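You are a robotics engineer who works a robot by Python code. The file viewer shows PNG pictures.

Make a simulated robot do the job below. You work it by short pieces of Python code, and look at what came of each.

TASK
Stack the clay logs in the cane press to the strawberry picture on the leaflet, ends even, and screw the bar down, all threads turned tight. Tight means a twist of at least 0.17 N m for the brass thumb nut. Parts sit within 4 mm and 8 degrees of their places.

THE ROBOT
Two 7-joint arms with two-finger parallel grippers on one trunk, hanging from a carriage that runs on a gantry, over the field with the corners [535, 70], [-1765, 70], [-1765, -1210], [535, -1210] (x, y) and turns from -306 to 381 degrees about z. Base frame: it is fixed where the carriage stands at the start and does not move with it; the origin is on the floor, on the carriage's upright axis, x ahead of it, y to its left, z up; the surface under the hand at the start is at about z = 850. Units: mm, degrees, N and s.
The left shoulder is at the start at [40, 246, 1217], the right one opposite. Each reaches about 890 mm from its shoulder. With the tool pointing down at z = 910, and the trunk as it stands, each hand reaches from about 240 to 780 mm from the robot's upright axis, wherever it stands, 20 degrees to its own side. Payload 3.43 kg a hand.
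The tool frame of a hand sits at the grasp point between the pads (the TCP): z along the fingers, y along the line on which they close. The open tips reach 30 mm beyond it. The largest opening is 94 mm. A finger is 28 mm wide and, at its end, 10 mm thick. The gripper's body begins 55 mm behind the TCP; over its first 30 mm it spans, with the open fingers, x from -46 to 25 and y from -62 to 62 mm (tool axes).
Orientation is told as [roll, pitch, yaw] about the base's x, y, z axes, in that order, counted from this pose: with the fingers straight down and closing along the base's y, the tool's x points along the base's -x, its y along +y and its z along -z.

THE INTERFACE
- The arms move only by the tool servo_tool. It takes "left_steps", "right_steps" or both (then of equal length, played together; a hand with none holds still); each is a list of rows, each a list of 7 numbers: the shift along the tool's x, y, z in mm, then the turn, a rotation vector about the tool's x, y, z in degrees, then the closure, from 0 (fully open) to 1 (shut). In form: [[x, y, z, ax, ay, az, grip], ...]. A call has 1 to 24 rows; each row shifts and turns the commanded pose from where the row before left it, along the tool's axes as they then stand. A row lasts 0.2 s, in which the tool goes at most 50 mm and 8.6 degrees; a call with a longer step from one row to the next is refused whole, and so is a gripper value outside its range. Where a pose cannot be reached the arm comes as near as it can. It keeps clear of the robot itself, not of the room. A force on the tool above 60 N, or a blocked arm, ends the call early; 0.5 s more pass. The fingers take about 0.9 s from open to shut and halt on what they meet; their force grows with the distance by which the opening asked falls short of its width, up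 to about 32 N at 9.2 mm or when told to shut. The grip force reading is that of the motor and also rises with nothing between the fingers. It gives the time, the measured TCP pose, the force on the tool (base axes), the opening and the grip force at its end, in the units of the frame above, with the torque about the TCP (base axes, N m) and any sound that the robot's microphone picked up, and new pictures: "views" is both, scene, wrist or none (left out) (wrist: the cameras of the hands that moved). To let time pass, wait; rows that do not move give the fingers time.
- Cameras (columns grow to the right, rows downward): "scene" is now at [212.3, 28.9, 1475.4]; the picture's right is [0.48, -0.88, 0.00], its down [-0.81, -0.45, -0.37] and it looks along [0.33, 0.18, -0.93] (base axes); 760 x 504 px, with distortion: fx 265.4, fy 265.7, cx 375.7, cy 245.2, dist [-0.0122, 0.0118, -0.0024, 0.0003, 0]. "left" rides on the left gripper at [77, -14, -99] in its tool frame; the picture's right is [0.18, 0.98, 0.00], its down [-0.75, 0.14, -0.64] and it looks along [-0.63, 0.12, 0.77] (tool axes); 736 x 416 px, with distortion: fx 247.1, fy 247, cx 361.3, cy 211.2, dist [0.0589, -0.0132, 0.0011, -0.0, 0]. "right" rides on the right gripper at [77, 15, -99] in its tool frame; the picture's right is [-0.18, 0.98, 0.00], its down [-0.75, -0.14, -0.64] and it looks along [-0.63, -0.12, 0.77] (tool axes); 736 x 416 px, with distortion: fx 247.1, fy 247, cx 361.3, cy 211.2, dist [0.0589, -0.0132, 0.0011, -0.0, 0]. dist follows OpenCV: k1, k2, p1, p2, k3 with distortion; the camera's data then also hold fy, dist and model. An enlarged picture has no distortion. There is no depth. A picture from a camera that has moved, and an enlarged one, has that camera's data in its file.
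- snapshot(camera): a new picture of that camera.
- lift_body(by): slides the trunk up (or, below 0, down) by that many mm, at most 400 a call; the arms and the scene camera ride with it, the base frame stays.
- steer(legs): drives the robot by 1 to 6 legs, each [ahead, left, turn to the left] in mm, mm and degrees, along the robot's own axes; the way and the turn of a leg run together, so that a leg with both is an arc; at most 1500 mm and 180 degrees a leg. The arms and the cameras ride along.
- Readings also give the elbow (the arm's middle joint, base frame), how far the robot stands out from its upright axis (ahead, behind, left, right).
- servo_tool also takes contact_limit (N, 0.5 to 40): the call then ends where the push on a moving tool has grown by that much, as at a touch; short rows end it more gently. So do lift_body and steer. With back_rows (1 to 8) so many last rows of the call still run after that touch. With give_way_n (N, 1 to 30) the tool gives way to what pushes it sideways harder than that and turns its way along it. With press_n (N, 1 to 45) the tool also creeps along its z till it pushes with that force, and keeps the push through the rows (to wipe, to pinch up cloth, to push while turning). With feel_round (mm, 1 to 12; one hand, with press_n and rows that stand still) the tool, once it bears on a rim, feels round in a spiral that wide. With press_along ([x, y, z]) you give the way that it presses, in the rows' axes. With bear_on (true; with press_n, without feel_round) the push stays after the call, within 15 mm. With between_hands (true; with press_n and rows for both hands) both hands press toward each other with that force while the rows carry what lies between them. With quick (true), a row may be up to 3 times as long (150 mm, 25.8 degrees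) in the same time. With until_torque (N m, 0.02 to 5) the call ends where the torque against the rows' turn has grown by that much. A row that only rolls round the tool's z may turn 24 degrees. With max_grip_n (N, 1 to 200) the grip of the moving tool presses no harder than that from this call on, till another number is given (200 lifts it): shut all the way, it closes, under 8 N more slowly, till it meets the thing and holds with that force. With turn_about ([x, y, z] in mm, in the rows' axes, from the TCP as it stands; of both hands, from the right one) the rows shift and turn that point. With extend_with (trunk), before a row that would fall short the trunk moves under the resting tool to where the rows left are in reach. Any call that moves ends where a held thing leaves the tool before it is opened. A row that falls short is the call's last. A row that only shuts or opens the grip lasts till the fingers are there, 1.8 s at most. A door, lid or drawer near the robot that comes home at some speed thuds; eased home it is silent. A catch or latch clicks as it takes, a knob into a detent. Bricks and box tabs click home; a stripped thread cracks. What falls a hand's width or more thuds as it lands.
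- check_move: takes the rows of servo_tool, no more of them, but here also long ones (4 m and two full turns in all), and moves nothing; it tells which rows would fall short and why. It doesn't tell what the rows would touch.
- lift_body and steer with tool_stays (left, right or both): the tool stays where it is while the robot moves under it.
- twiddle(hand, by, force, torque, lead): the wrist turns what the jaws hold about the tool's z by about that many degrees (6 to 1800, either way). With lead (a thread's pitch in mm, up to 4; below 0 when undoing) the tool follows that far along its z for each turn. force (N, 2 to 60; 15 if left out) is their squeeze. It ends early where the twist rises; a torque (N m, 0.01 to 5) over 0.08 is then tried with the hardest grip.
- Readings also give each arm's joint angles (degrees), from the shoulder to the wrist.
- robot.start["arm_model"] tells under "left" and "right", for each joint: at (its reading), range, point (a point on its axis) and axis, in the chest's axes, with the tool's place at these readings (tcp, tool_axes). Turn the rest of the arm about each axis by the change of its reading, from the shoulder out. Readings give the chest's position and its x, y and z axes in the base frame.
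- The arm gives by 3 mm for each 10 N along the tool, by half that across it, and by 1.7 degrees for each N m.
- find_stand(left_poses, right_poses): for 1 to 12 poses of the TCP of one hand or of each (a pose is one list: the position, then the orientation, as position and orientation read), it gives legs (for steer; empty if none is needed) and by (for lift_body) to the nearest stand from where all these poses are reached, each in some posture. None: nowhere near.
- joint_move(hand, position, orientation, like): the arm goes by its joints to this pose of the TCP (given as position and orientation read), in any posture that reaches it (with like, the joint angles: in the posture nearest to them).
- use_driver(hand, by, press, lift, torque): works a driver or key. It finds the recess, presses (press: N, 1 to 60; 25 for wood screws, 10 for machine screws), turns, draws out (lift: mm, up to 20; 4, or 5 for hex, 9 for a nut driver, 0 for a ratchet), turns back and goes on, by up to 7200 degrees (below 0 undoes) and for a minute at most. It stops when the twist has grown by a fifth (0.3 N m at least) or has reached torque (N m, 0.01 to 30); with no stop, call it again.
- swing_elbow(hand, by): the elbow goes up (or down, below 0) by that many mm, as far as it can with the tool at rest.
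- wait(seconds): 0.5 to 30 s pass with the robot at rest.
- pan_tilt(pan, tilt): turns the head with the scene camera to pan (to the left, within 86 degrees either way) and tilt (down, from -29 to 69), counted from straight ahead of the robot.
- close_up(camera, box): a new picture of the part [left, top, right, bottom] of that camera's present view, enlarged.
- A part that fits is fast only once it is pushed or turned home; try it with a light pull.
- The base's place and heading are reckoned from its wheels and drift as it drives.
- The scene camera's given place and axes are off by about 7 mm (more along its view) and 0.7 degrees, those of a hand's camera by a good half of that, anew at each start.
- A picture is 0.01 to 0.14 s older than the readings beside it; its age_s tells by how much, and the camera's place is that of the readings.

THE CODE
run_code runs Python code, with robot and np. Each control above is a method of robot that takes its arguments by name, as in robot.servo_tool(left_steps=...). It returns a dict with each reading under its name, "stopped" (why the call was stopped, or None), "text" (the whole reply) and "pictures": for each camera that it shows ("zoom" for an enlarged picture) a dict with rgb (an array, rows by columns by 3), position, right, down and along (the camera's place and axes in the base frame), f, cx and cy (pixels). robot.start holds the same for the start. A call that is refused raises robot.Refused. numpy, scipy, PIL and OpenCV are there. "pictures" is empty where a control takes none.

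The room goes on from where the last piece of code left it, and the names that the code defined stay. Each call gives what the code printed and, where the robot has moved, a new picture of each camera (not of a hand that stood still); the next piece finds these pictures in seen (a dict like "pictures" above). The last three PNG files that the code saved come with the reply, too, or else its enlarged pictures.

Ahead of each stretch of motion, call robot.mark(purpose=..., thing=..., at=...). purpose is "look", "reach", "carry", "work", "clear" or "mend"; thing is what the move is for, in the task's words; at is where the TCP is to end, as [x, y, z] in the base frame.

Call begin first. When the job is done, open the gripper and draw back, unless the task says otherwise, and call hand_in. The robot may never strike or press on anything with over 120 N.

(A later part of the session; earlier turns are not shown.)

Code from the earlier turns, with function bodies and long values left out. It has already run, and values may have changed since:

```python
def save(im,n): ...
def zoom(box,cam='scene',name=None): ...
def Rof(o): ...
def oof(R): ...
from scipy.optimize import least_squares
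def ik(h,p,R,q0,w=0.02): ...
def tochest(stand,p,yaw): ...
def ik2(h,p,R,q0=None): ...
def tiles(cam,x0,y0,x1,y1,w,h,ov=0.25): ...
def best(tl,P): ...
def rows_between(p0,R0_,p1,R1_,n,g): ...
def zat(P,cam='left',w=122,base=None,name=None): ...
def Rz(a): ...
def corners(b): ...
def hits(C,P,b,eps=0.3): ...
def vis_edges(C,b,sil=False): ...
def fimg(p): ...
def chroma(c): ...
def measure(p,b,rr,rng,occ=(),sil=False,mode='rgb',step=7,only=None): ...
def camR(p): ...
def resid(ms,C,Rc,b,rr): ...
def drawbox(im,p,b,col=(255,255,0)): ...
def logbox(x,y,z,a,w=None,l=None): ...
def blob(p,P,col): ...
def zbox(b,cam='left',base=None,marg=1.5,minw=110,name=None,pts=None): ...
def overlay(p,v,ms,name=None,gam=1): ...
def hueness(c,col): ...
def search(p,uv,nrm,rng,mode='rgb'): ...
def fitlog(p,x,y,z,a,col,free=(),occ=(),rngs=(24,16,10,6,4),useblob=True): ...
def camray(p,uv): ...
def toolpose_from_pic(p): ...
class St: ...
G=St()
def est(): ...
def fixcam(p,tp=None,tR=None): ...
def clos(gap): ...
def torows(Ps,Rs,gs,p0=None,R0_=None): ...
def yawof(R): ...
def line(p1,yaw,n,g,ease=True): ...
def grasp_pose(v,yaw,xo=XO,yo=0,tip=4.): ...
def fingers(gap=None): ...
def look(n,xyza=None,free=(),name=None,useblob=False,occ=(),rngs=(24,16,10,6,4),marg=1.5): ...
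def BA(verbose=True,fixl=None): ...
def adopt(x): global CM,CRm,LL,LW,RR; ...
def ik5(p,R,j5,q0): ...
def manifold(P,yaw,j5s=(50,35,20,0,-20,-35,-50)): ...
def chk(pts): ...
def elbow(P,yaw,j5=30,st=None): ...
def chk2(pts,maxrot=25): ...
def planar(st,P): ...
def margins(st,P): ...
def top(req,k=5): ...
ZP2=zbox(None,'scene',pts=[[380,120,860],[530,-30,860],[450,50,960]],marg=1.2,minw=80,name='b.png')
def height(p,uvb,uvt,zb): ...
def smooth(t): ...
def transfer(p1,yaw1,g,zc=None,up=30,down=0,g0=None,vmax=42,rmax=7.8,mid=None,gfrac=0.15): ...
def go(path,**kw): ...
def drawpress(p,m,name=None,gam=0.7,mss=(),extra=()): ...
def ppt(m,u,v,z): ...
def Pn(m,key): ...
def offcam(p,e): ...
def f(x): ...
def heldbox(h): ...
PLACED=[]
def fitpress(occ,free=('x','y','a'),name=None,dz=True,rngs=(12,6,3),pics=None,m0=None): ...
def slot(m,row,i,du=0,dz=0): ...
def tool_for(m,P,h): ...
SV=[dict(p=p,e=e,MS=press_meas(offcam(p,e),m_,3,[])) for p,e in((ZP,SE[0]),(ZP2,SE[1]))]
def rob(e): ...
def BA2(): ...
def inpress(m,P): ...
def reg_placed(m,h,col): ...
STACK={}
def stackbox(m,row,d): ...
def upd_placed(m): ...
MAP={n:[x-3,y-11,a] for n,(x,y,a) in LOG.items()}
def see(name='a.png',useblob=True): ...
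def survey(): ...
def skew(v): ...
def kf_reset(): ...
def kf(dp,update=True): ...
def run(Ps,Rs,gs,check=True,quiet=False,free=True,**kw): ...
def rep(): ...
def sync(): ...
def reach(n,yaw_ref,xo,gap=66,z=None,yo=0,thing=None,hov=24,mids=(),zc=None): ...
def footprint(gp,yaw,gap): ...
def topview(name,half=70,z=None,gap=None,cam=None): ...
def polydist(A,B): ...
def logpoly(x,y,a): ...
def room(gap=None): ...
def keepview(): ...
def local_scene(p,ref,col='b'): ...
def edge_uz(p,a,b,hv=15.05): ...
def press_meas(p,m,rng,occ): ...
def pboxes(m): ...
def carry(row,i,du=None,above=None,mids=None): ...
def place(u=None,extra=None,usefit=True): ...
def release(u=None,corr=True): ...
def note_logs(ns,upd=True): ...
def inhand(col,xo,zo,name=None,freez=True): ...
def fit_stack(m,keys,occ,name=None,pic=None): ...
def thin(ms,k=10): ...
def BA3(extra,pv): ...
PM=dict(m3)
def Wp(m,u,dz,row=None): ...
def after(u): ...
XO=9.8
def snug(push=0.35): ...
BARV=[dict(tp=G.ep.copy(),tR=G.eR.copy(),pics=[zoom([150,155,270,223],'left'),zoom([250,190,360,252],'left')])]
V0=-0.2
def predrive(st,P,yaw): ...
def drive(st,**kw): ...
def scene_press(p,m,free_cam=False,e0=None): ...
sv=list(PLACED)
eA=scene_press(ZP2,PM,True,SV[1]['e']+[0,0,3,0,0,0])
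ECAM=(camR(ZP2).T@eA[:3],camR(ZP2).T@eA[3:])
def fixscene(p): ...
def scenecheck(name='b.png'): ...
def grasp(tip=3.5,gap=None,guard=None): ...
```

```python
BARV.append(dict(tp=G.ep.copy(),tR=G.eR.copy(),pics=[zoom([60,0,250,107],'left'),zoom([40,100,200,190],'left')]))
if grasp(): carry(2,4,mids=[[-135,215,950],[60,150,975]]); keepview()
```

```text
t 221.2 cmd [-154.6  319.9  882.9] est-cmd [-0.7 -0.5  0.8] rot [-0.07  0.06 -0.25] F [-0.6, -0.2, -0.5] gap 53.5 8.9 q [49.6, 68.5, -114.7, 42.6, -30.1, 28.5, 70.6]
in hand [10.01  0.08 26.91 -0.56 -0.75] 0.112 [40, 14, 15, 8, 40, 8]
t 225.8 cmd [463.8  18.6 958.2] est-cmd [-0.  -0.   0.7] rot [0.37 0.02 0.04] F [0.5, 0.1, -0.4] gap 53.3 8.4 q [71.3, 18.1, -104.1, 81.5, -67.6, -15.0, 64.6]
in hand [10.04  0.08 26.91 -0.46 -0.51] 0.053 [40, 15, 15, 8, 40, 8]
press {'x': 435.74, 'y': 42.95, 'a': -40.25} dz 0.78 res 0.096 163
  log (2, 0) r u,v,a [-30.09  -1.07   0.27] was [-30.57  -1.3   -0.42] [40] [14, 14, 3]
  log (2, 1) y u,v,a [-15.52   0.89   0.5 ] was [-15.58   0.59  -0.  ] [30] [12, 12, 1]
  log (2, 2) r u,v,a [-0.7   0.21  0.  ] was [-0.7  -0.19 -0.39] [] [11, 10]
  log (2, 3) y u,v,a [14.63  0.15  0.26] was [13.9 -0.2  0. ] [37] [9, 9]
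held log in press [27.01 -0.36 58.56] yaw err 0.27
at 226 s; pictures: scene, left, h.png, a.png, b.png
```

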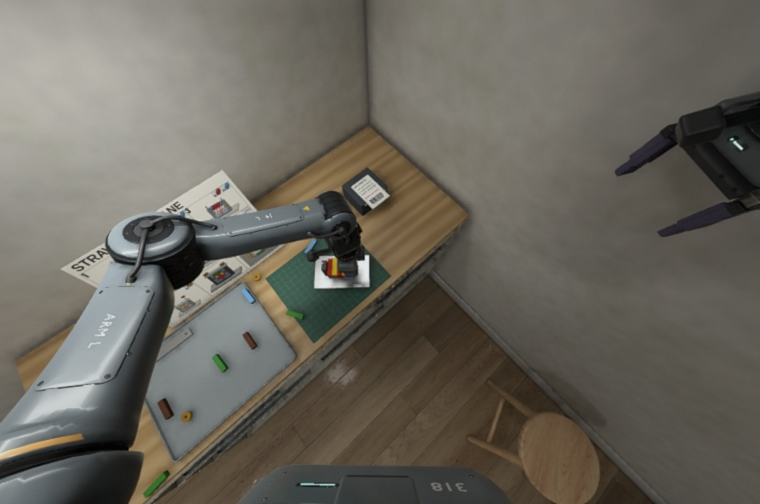

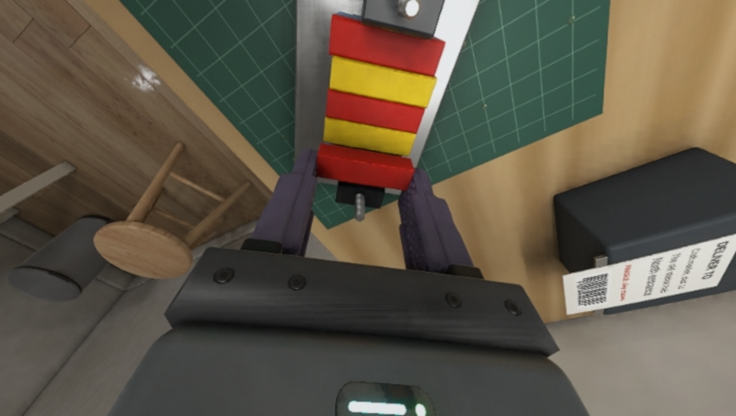

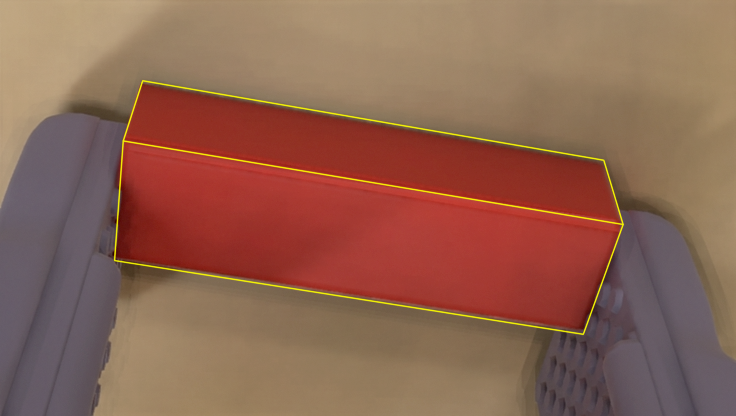

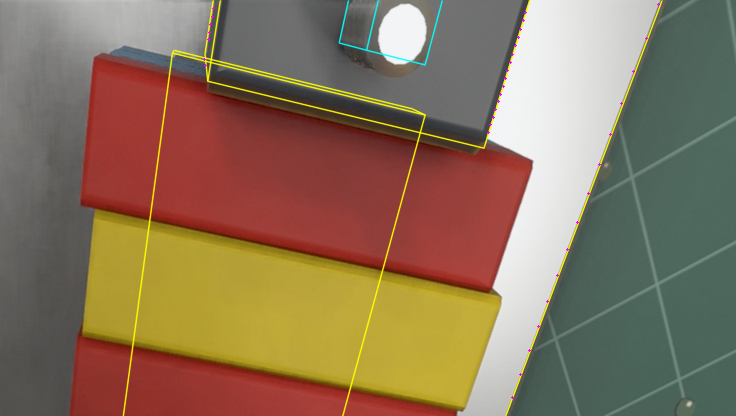

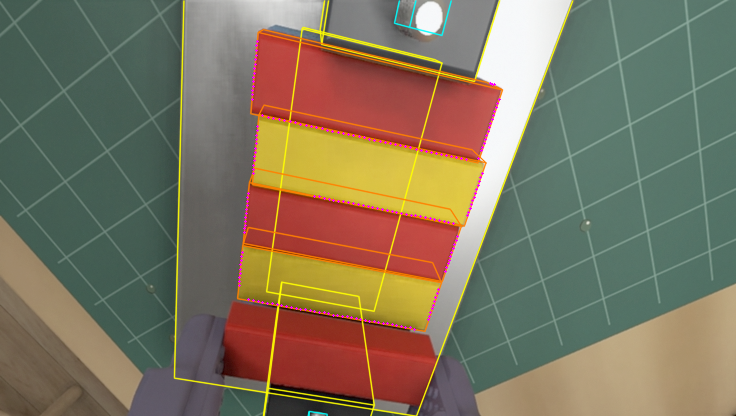

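```python
ok=place(u=30.3,extra=0.5); print(ok)
zbox(heldbox(G.h),base=fixcam(G.base),marg=1.8,name='b.png');
```

```text
target u 30.3 from [27.   -0.14 58.56] room to post 0.98
t 227.2 cmd [466.2  16.5 937.9] est-cmd [-0.2 -0.  -0.3] rot [0.02 0.13 0.01] F [0.5, -0.8, -0.5] gap 53.3 8.5 q [69.4, 16.7, -105.0, 77.9, -65.4, -15.0, 62.1]
in hand [10.16  0.12 26.91 -0.31 -0.2 ] 0.047 [40, 14, 15, 1]
press {'x': 435.02, 'y': 42.69, 'a': -40.25} dz 0.16 res 0.083 147
log in press (z over seat) [30.36  0.28 -0.37]
True
at 227 s; pictures: scene, left, a.png, b.png
```

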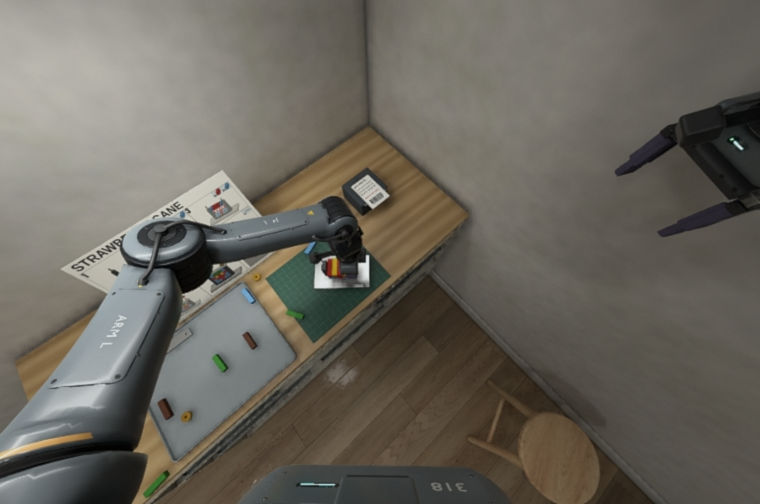

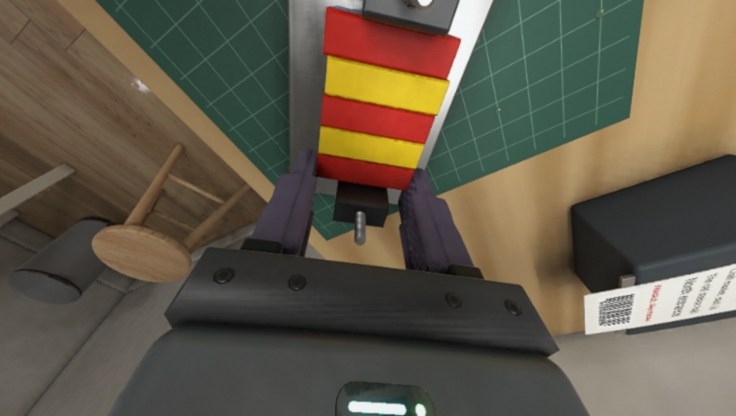

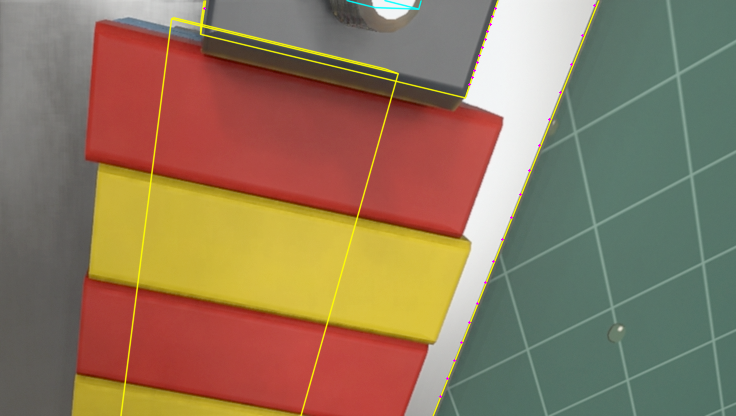

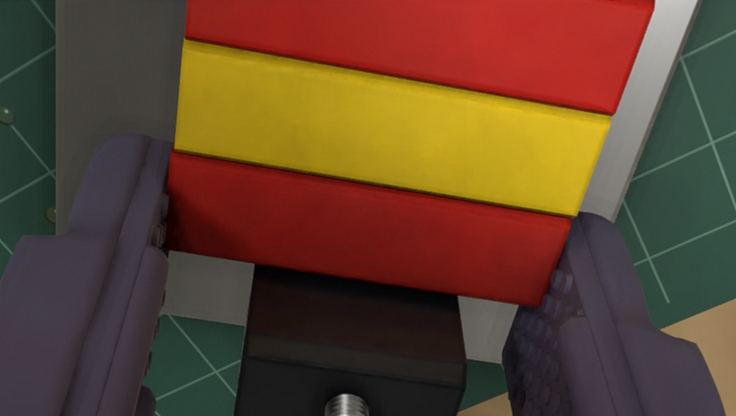

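```python
release(corr=False); MAP['b5']=[162,181,91.4]
v=reach('b5',0,-9.8,gap=65); room(); topview('b.png')
```

```text
t 227.8 cmd [466.2  16.5 937.8] est-cmd [-0.4  0.1 -0.3] rot [0.02 0.12 0.03] F [0.8, 0.6, 0.4] gap 62.5 0.1 q [69.3, 16.7, -105.0, 77.9, -65.4, -15.0, 62.1]
t 230.6 cmd [152.2 180.8 912.3] est-cmd [-1.5 -0.3 -0.8] rot [-0.   -0.04 -0.1 ] F [-0.9, 0.6, 0.3] gap 65.4 0.2 q [61.9, 64.9, -105.4, 92.6, -49.2, -13.2, 67.5]
b5 {'x': 161.76, 'y': 176.0, 'z': 861.7, 'a': 92.53, 'w': 14.85, 'l': 54.37} 0.166 [10, 40, 5, 40, 9, 6]
in tool [-10.88  -4.72  49.76] dyaw 1.23 free z 861.85
room [(58.8, 'k2'), (97.8, 'g3')] fingers x 136.1 167.8 y 132.5 218.6
at 231 s; pictures: scene, left, a.png, b.png
```

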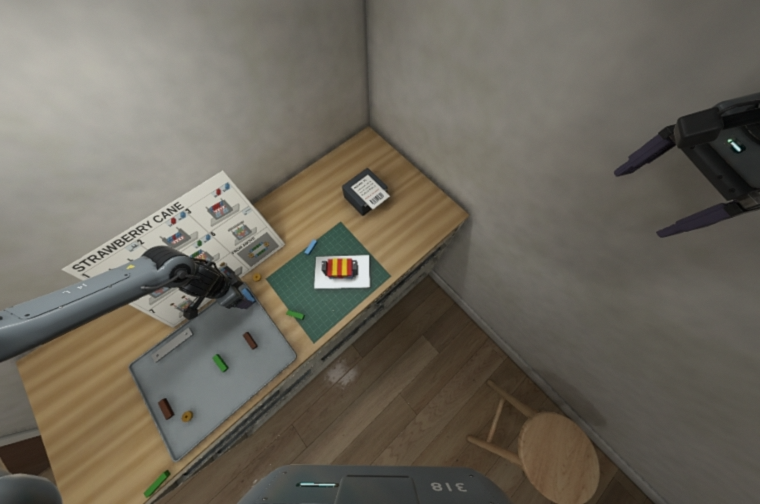

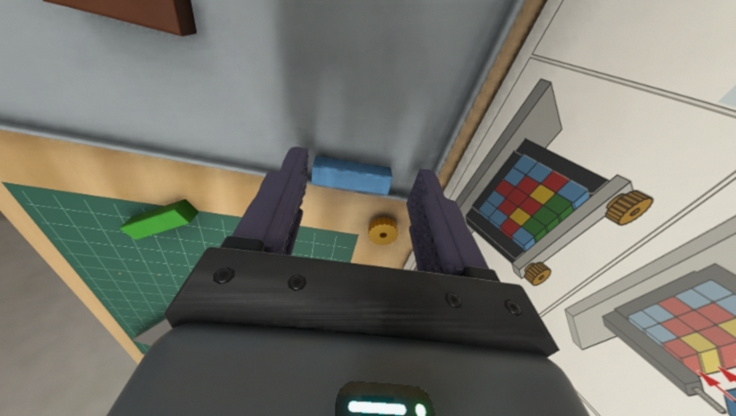

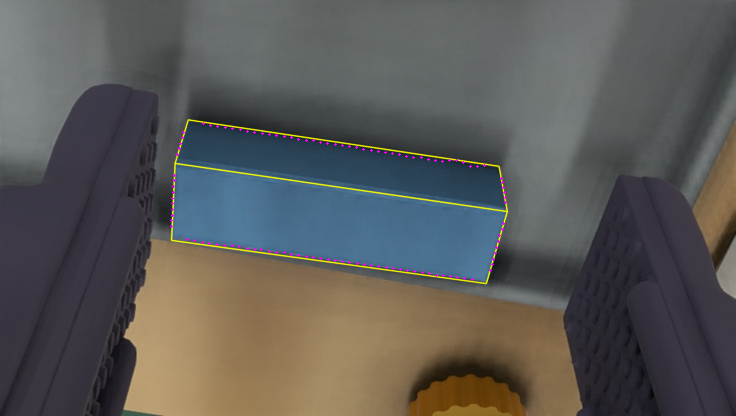

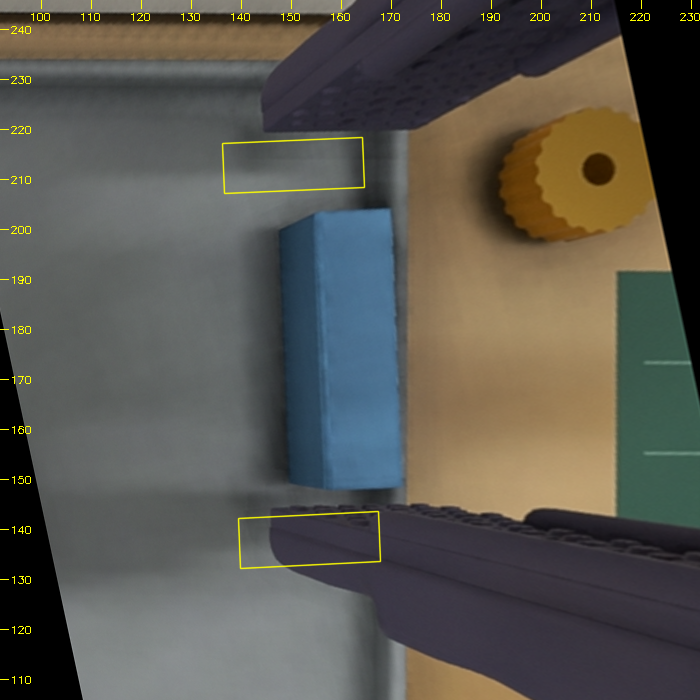

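```python
NUTV=[dict(tp=G.ep.copy(),tR=G.eR.copy(),pic=zoom([345,205,425,250],'left'))]
G.tgt['xo']=-10.3
if grasp(guard=4): carry(3,0); keepview()
```

```text
t 232.1 cmd [152.5 175.7 888.1] est-cmd [-0.1 -0.4  0.1] rot [ 0.01  0.08 -0.05] F [-0.1, -0.4, -0.5] gap 65.4 0.0 q [59.1, 62.6, -105.6, 89.8, -46.5, -13.5, 68.2]
t 233.4 cmd [152.5 175.6 888.1] est-cmd [-0.1 -0.5 -0. ] rot [ 0.    0.13 -0.06] F [0.6, -0.3, 0.4] gap 53.4 8.3 q [59.1, 62.6, -105.6, 89.7, -46.5, -13.4, 68.2]
in hand [-9.61  0.44 27.19  0.25 -0.14] 0.109 [40, 12, 10, 4, 40, 8]
t 235.9 cmd [408.3  65.2 966.8] est-cmd [ 1.2  1.9 -0.5] rot [-0.04  0.01  0.13] F [-0.5, 0.6, 0.2] gap 53.4 8.9 q [71.3, 29.2, -103.0, 87.5, -67.1, -15.3, 59.0]
in hand [-9.53  0.25 27.19  0.23 -0.09] 0.046 [40, 9, 11, 5, 31, 9]
press {'x': 436.66, 'y': 42.41, 'a': -40.01} dz -0.15 res 0.052 213
  log (2, 0) r u,v,a [-30.09  -0.99  -0.  ] was [-30.09  -1.07   0.27] [] [1, 8, 6]
  log (2, 1) y u,v,a [-15.52   0.89   0.  ] was [-15.52   0.89   0.5 ] [] []
  log (2, 2) r u,v,a [-0.46  0.21 -0.09] was [-0.7   0.21  0.  ] [40] []
  log (2, 3) y u,v,a [14.6  -0.1  -0.05] was [14.63  0.15  0.26] [40] [8]
  log (2, 4) r u,v,a [29.76 -0.49 -0.09] was [30.36  0.28  0.  ] [38] [7]
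held log in press [-27.22   1.7   66.58] yaw err 0.11
at 236 s; pictures: scene, left, h.png, a.png, b.png
```

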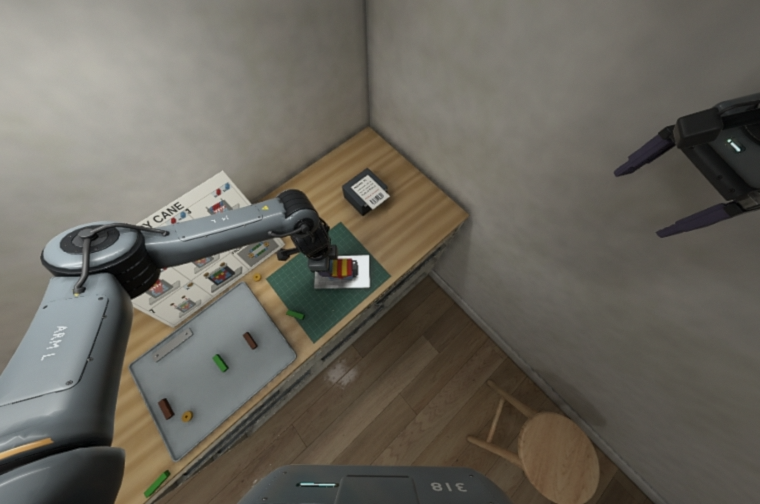

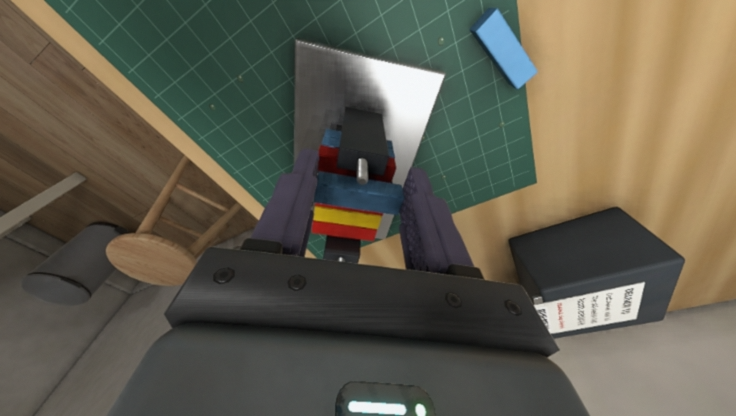

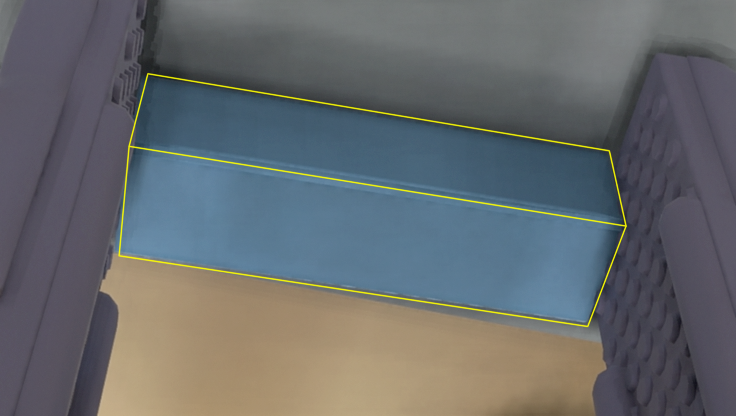

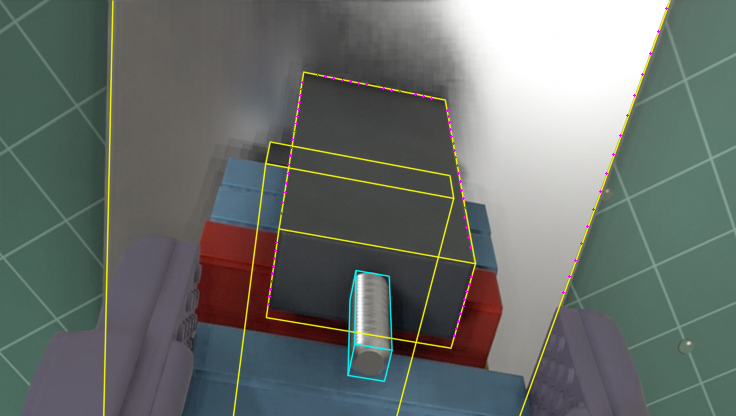

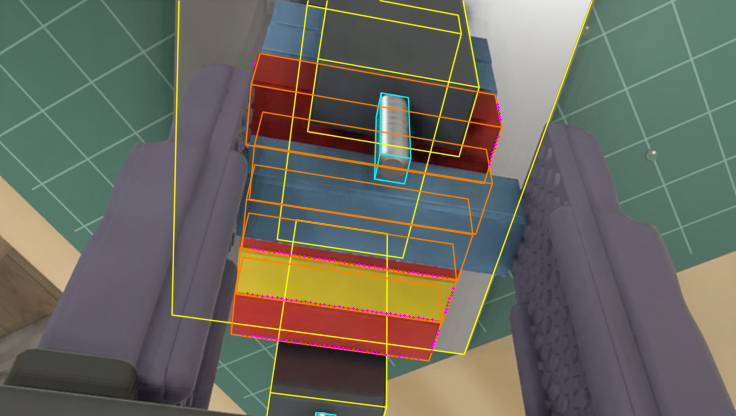

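```python
PM.update(x=436.1,y=42.5,a=-40.05)
if place(): release()
sync()
for n,x,y,yaws in [('g3',238,30,[32]),('g2',-6,61,[4]),('g1',-267,-82,[-83,97]),('b8',418,182,[-70,110]),('bar',-88,203,[0]),('n1',-141,1,[0,40]),('n2',214,213,[-40,0])]:
    for yw in yaws:
        print(n,yw,chk2([(G.p[0],G.p[1],1003,G.yaw),((x+400)/2,max(y,100) if x<200 else (y+60)/2,990,(yw+G.yaw)/2),(x,y,940,yw),(x,y,882,yw),(x,y,940,yw),(350,80,1003,-40),(440,40,1003,-40),(440,40,950,-40)]))
```

```text
target u -30.8 from [-27.22   1.75  66.58] room to post 62.08
t 237.1 cmd [404.8  66.5 952.9] est-cmd [ 0.1 -0.5 -0.7] rot [-0.11  0.05 -0.22] F [-1.0, -0.3, 1.5] gap 53.4 8.7 q [69.9, 29.3, -103.6, 86.6, -65.4, -16.0, 57.3]
in hand [-9.46  0.21 27.19 -0.02 -0.27] 0.051 [35, 10, 11, 6, 9, 9]
press {'x': 437.62, 'y': 42.07, 'a': -39.67} dz -0.51 res 0.072 185
log in press (z over seat) [-31.    -2.35   0.64]
t 238.1 cmd [406.2  68.  952.2] est-cmd [-0.6 -0.9 -1.2] rot [-0.1   0.12 -0.2 ] F [0.3, 0.6, 0.0] gap 62.6 0.0 q [70.0, 29.2, -103.5, 86.2, -65.4, -15.8, 57.2]
g3 32 every row is in reach
g2 4 every row is in reach
g1 -83 every row is in reach
g1 97 every row is in reach
b8 -70 every row is in reach
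b8 110 every row is in reach
bar 0 every row is in reach
n1 0 every row is in reach
n1 40 every row is in reach
n2 -40 every row is in reach
n2 0 every row is in reach
at 238 s; pictures: scene, left, a.png
```

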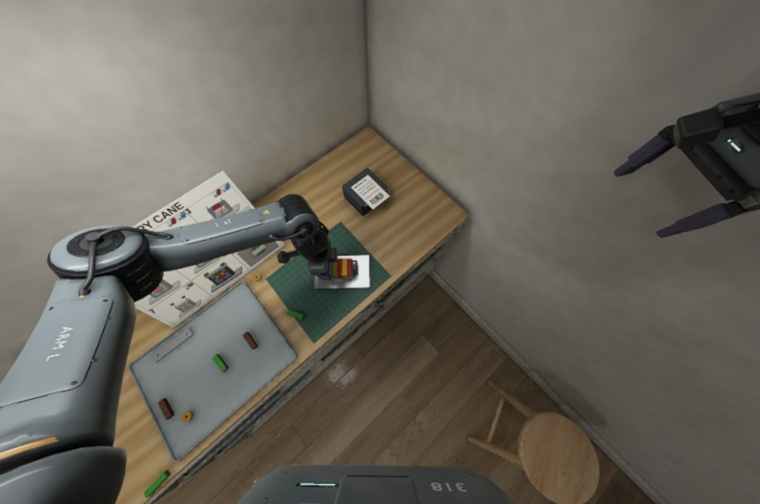

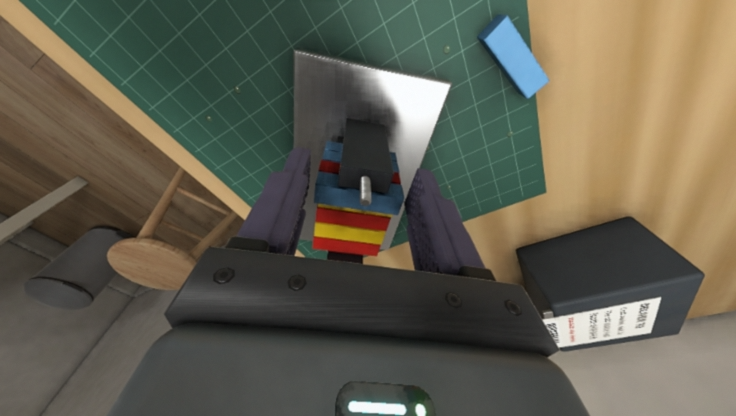

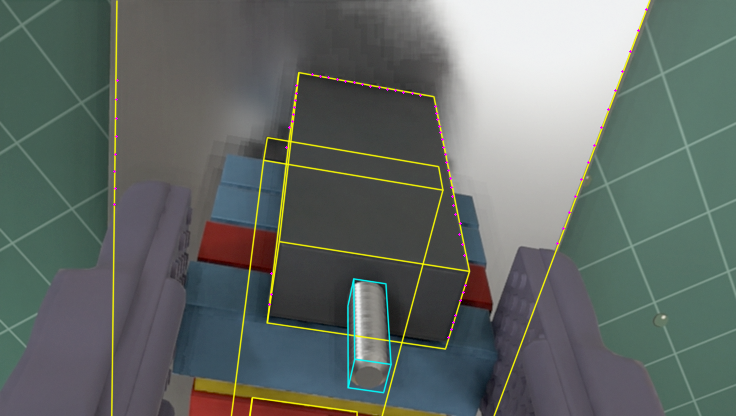

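```python
m,pics,_=fitpress(fingers(),m0=PM,name=['a.png'],rngs=(14,8,5,3))
fs=fit_stack(m,[(3,0),(2,2),(2,3),(2,4)],fingers(),'b.png')
print(inpress(m,G.ep+G.eR@[-9.46,0.2,27.2]))
```

```text
press {'x': 437.05, 'y': 42.17, 'a': -39.67} dz -1.44 res 0.097 209
  log (3, 0) b u,v,a [-30.14  -0.88  -0.71] was [-31.   -0.2   0. ] [31] [12, 8, 12, 8]
  log (2, 2) r u,v,a [-0.45 -0.26 -0.28] was [-0.46  0.21 -0.09] [40] [9, 1, 9]
  log (2, 3) y u,v,a [14.69 -0.61 -0.2 ] was [14.6  -0.1  -0.05] [40] [9, 8]
  log (2, 4) r u,v,a [29.76 -0.9   0.  ] was [29.76 -0.49 -0.09] [] [2, 3]
[-30.74  -0.88  52.54]
at 238 s; pictures: a.png, b.png
```

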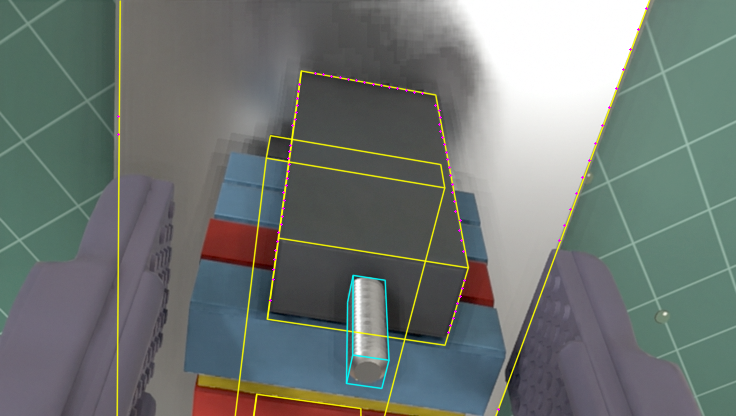

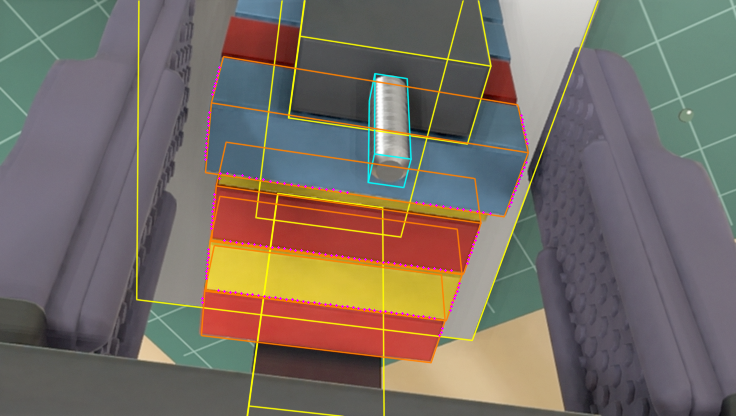

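```python
STACK[(3,0)].update(u=-30.4,v=-0.5); upd_placed(PM)
v=reach('g3',30,XO,gap=65); room()
```

```text
t 241.2 cmd [246.3  35.4 907.5] est-cmd [-1.2 -0.   0.4] rot [ 0.21  0.22 -0.  ] F [0.0, -0.5, -0.7] gap 65.4 0.1 q [56.0, 51.2, -101.6, 105.9, -57.0, -30.1, 122.0]
g3 {'x': 238.69, 'y': 31.03, 'z': 856.9, 'a': 122.24, 'w': 14.85, 'l': 54.37} 0.073 [10, 40, 4, 40, 10, 5]
in tool [ 7.63 -0.53 50.97] dyaw -0.01 free z 857.05
room [(110.0, 'k2'), (180.9, 'b8')] fingers x 212.5 281.5 y -7.2 79.7
at 241 s; pictures: scene, left, a.png
```

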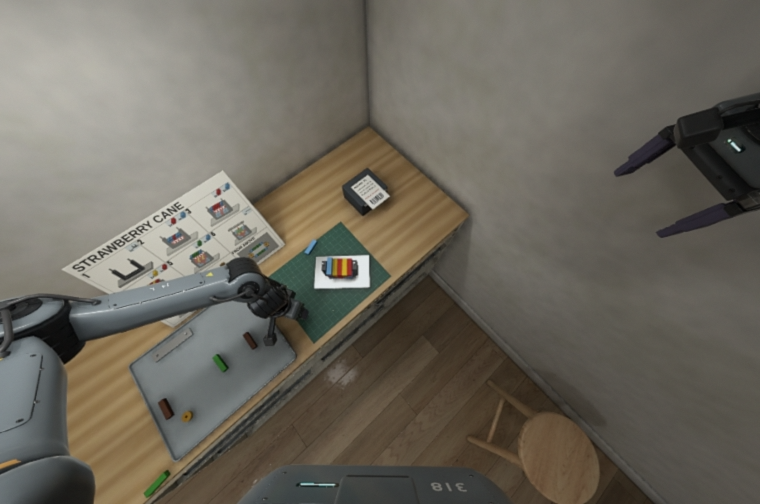

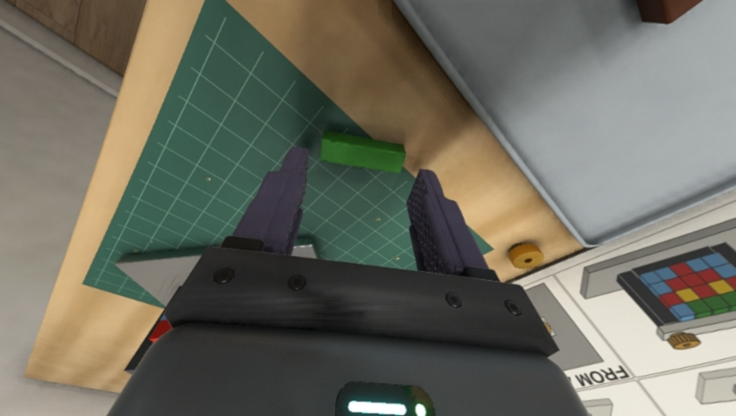

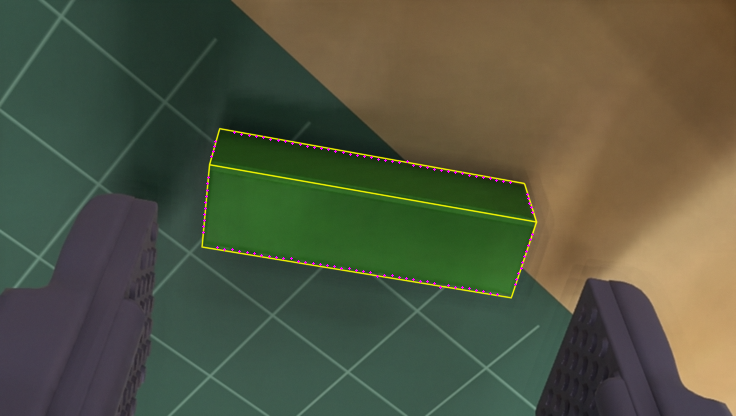

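```python
if grasp(): carry(3,1); keepview()
```

```text
t 243.4 cmd [247.9  36.3 882.8] est-cmd [-2.2  0.1  0. ] rot [ 0.1   0.13 -0.  ] F [-0.3, -0.9, 0.1] gap 53.4 8.5 q [53.7, 49.5, -102.0, 101.5, -53.4, -30.0, 118.6]
in hand [ 8.83  0.07 26.06 -0.18 -0.11] 0.095 [40, 15, 15, 8, 39, 8]
t 246.5 cmd [433.4  44.4 969.7] est-cmd [ 1.5  1.8 -1.4] rot [ 0.24  0.14 -0.22] F [-1.0, -0.5, -0.7] gap 53.5 8.4 q [71.7, 24.4, -103.0, 85.5, -68.1, -15.2, 61.6]
in hand [ 8.87  0.05 26.06 -0.12 -0.08] 0.076 [40, 15, 14, 8, 40, 8]
press {'x': 436.17, 'y': 42.94, 'a': -39.98} dz -0.65 res 0.042 235
  log (3, 0) b u,v,a [-30.3   -0.91   0.1 ] was [-30.4  -0.5   0. ] [39] [26, 1, 12, 10]
held log in press [-12.02   1.82  70.29] yaw err -0.29
at 246 s; pictures: scene, left, h.png, a.png, b.png
```

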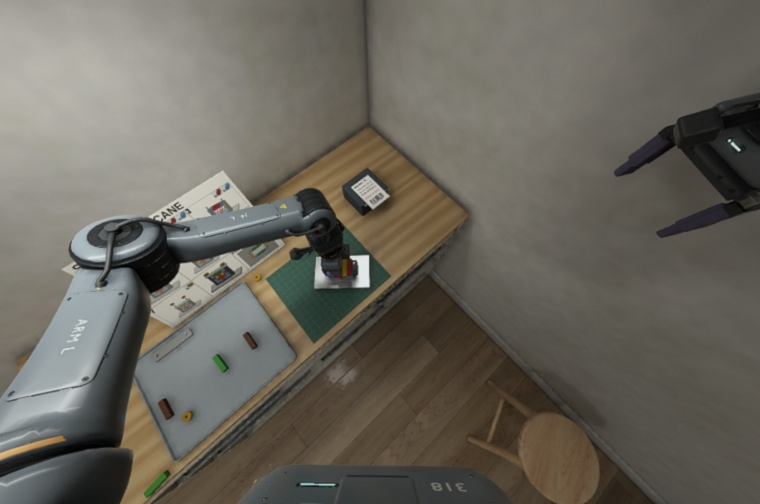

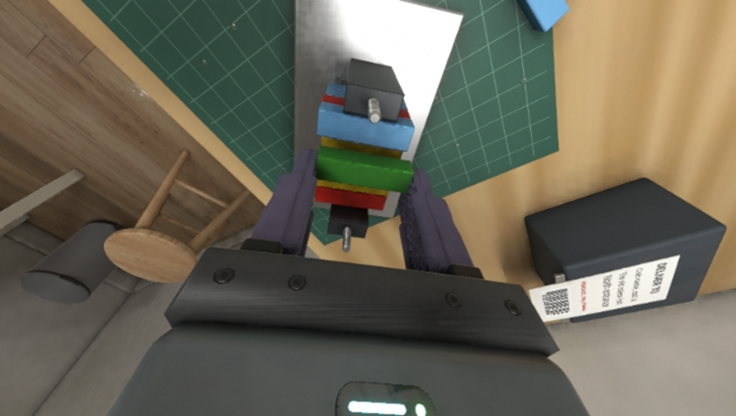

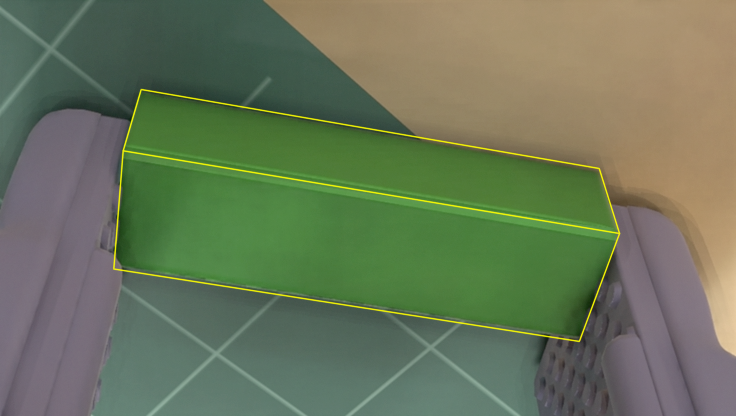

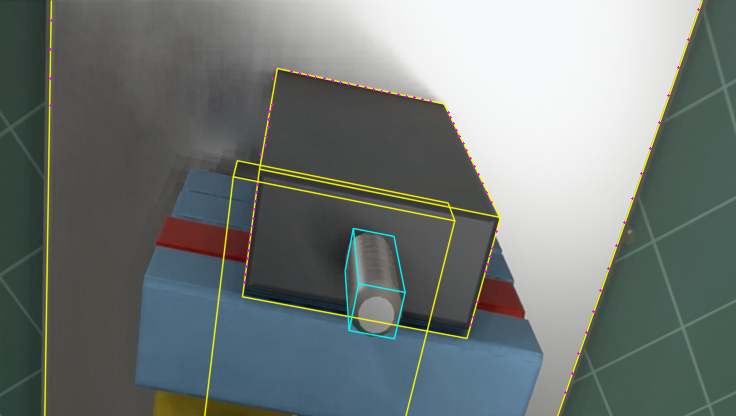

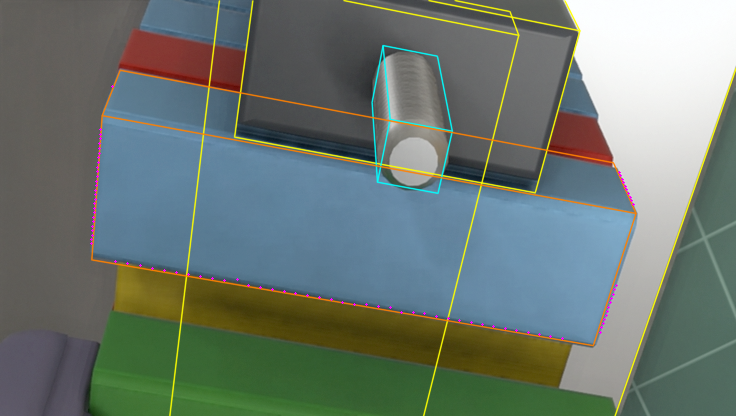

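```python
_rep=rep
def rep():
    G.res=G.ep-G.p; _rep()
G.res=np.array([1.5,1.8,-1.4])
_place=place
def place(**kw):
    p_=G.p.copy(); r_=np.r_[G.res[:2],0]*0.55
    G.p=p_  # commanded pose unchanged; the aim is shifted through the press model
    m0=G.m; rv=Rz(m0['a'])[:,1]; sh=rv*(r_@rv)
    global V0
    v0=V0; V0=v0+float(r_@rv)
    try: ok=_place(**kw)
    finally: V0=v0
    return ok
V0=-0.3
if place(**snug(0.5)):
    release(); v=reach('g2',0,XO,gap=65,mids=[[150,100,965]]); room()
```

```text
target u -15.95 from [-12.02   2.07  70.29] room to post 47.23
t 247.8 cmd [430.3  46.6 951.9] est-cmd [ 0.2 -2.   1. ] rot [ 0.24  0.08 -0.15] F [0.6, 1.2, 0.0] gap 53.5 8.1 q [70.0, 24.4, -103.6, 84.3, -66.3, -16.1, 60.7]
in hand [ 8.85  0.01 26.06  0.01  0.06] 0.022 [40, 15, 13, 7, 1]
press {'x': 436.83, 'y': 41.94, 'a': -40.06} dz 1.32 res 0.046 197
log in press (z over seat) [-15.51  -1.68   1.2 ]
t 248.7 cmd [430.9  47.4 951. ] est-cmd [ 0.2 -0.1  1.5] rot [ 0.14  0.12 -0.03] F [0.1, -0.2, -0.2] gap 62.5 0.1 q [70.0, 24.3, -103.6, 83.8, -66.3, -15.9, 60.5]
t 251.9 cmd [  3.3  62.2 912.3] est-cmd [ 0.4 -1.1 -0.7] rot [ 0.08  0.04 -0.16] F [-1.0, -0.3, 0.7] gap 65.5 0.1 q [50.4, 86.6, -113.3, 113.5, -29.6, -23.0, 59.9]
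g2 {'x': -6.5, 'y': 61.07, 'z': 861.7, 'a': 94.36, 'w': 14.85, 'l': 54.37} 0.099 [10, 40, 4, 40, 10, 5]
in tool [10.18  0.66 49.84] dyaw 0.21 free z 861.04
room [(67.9, 'k2'), (159.4, 'k1')] fingers x -13.9 20.5 y 18.4 105.3
at 252 s; pictures: scene, left, a.png
```

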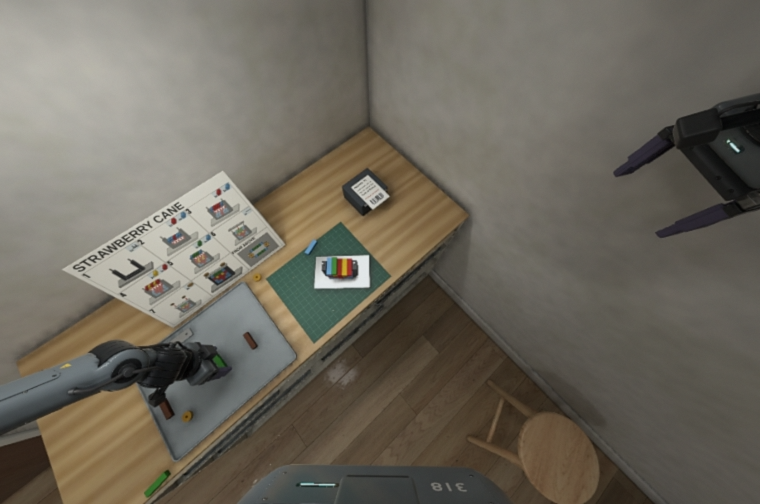

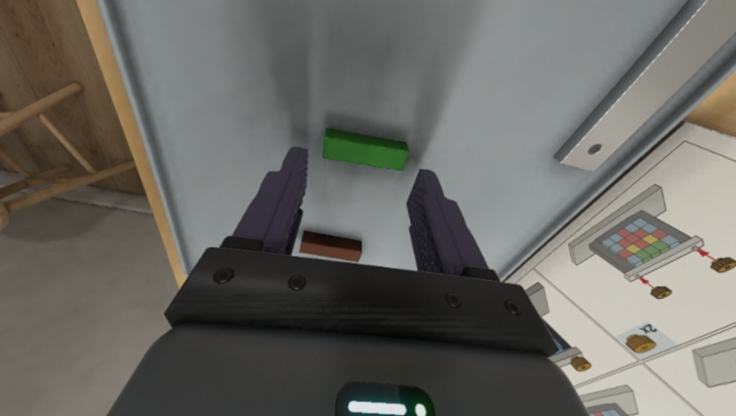

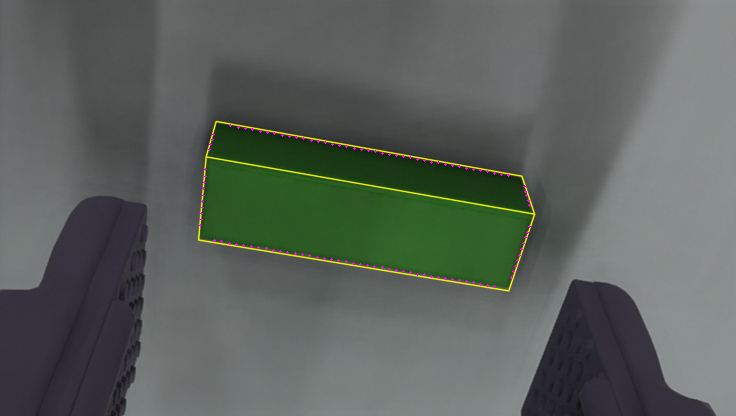

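```python
if grasp(): carry(3,2,mids=[[150,100,968]]); keepview()
```

```text
t 254.1 cmd [  3.   62.6 888. ] est-cmd [-0.3  0.5 -0.5] rot [0.05 0.11 0.08] F [-0.1, 1.6, 0.8] gap 53.7 8.6 q [48.3, 83.0, -114.0, 109.2, -26.5, -22.1, 60.1]
in hand [ 8.64  0.08 26.73 -0.12 -0.35] 0.124 [40, 15, 14, 8, 40, 8]
t 257.4 cmd [444.8  34.8 970.3] est-cmd [-0.9  1.7 -0.6] rot [-0.01  0.16 -0.17] F [-0.5, -0.3, -0.2] gap 53.3 8.5 q [72.3, 22.6, -103.6, 85.3, -68.3, -14.6, 63.5]
in hand [ 8.59  0.13 26.72 -0.11 -0.34] 0.042 [40, 14, 15, 8, 40, 8]
press {'x': 436.28, 'y': 43.49, 'a': -40.04} dz -0.75 res 0.062 234
  log (3, 0) b u,v,a [-30.3  -0.9  -0. ] was [-30.3   -0.91   0.1 ] [] [21, 5, 20]
  log (3, 1) g u,v,a [-15.17  -0.36   0.16] was [-15.95  -0.3    0.  ] [40] [18, 17]
held log in press [ 1.71 -0.39 71.1 ] yaw err -0.18
at 257 s; pictures: scene, left, h.png, a.png, b.png
```

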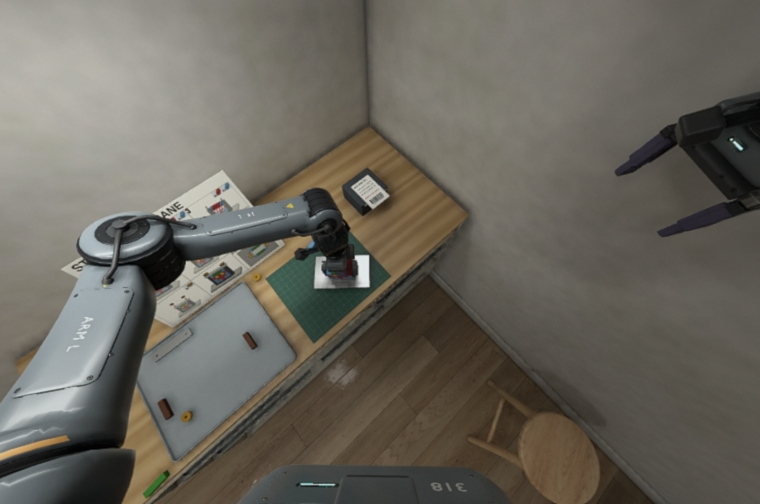

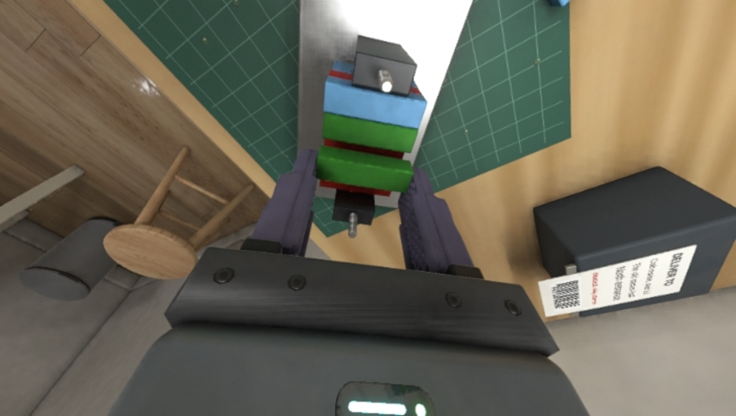

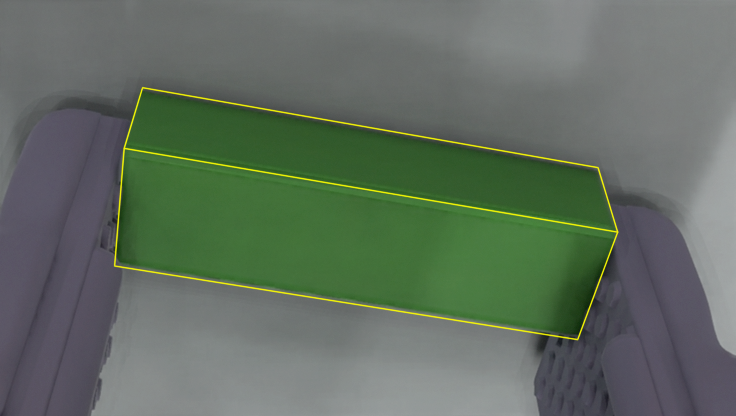

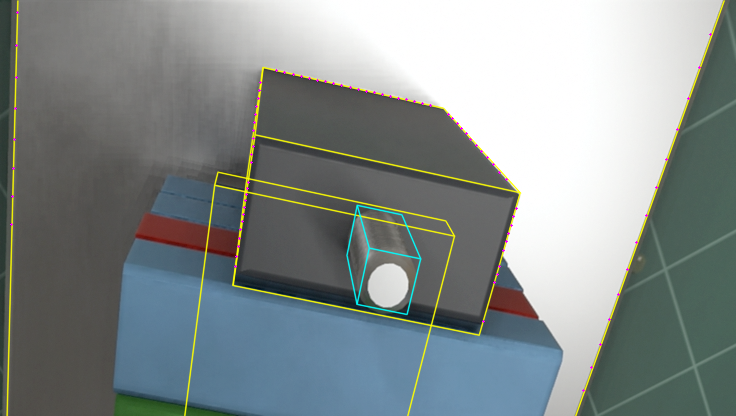

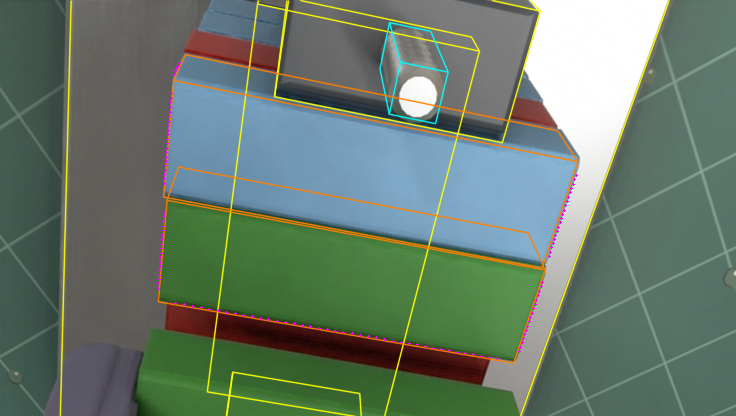

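```python
if place(**snug(0.9)):
    release(); v=reach('g1',-83,XO,gap=65,mids=[[100,100,975],[-130,40,955]]); room(); topview('b.png')
```

```text
target u -1.22 from [ 1.71 -0.22 71.1 ] room to post 32.5
t 258.6 cmd [442.6  37.3 951.9] est-cmd [-0.7  0.2  1.6] rot [-0.02  0.14 -0.24] F [0.2, -0.3, -0.1] gap 53.3 8.0 q [70.7, 22.1, -104.3, 83.1, -66.4, -15.1, 61.8]
in hand [ 8.62  0.11 26.72 -0.13 -0.28] 0.04 [40, 15, 13, 3]
press {'x': 436.17, 'y': 43.33, 'a': -39.98} dz 0.98 res 0.056 223
log in press (z over seat) [-0.5  -0.54  1.57]
t 259.5 cmd [441.9  37.8 950.9] est-cmd [-0.3  0.6  0.7] rot [ 0.1   0.08 -0.27] F [0.0, 0.4, 0.0] gap 62.6 0.1 q [70.6, 22.3, -104.4, 83.0, -66.2, -15.2, 61.5]
t 264.4 cmd [-265.9  -91.4  907.3] est-cmd [ 0.1  0.7 -0.1] rot [-0.04  0.15 -0.06] F [-0.6, 0.3, -0.4] gap 65.4 0.0 q [12.3, 89.5, -130.9, 99.6, 28.8, -9.0, -45.7]
g1 {'x': -266.35, 'y': -82.43, 'z': 856.7, 'a': 6.72, 'w': 14.85, 'l': 54.37} 0.06 [10, 40, 4, 40, 10, 5]
in tool [ 8.29  0.58 50.49] dyaw -0.22 free z 856.66
room [(112.4, 'k1'), (329.7, 'k2')] fingers x -309.0 -221.4 y -111.0 -73.3
at 264 s; pictures: scene, left, a.png, b.png
```

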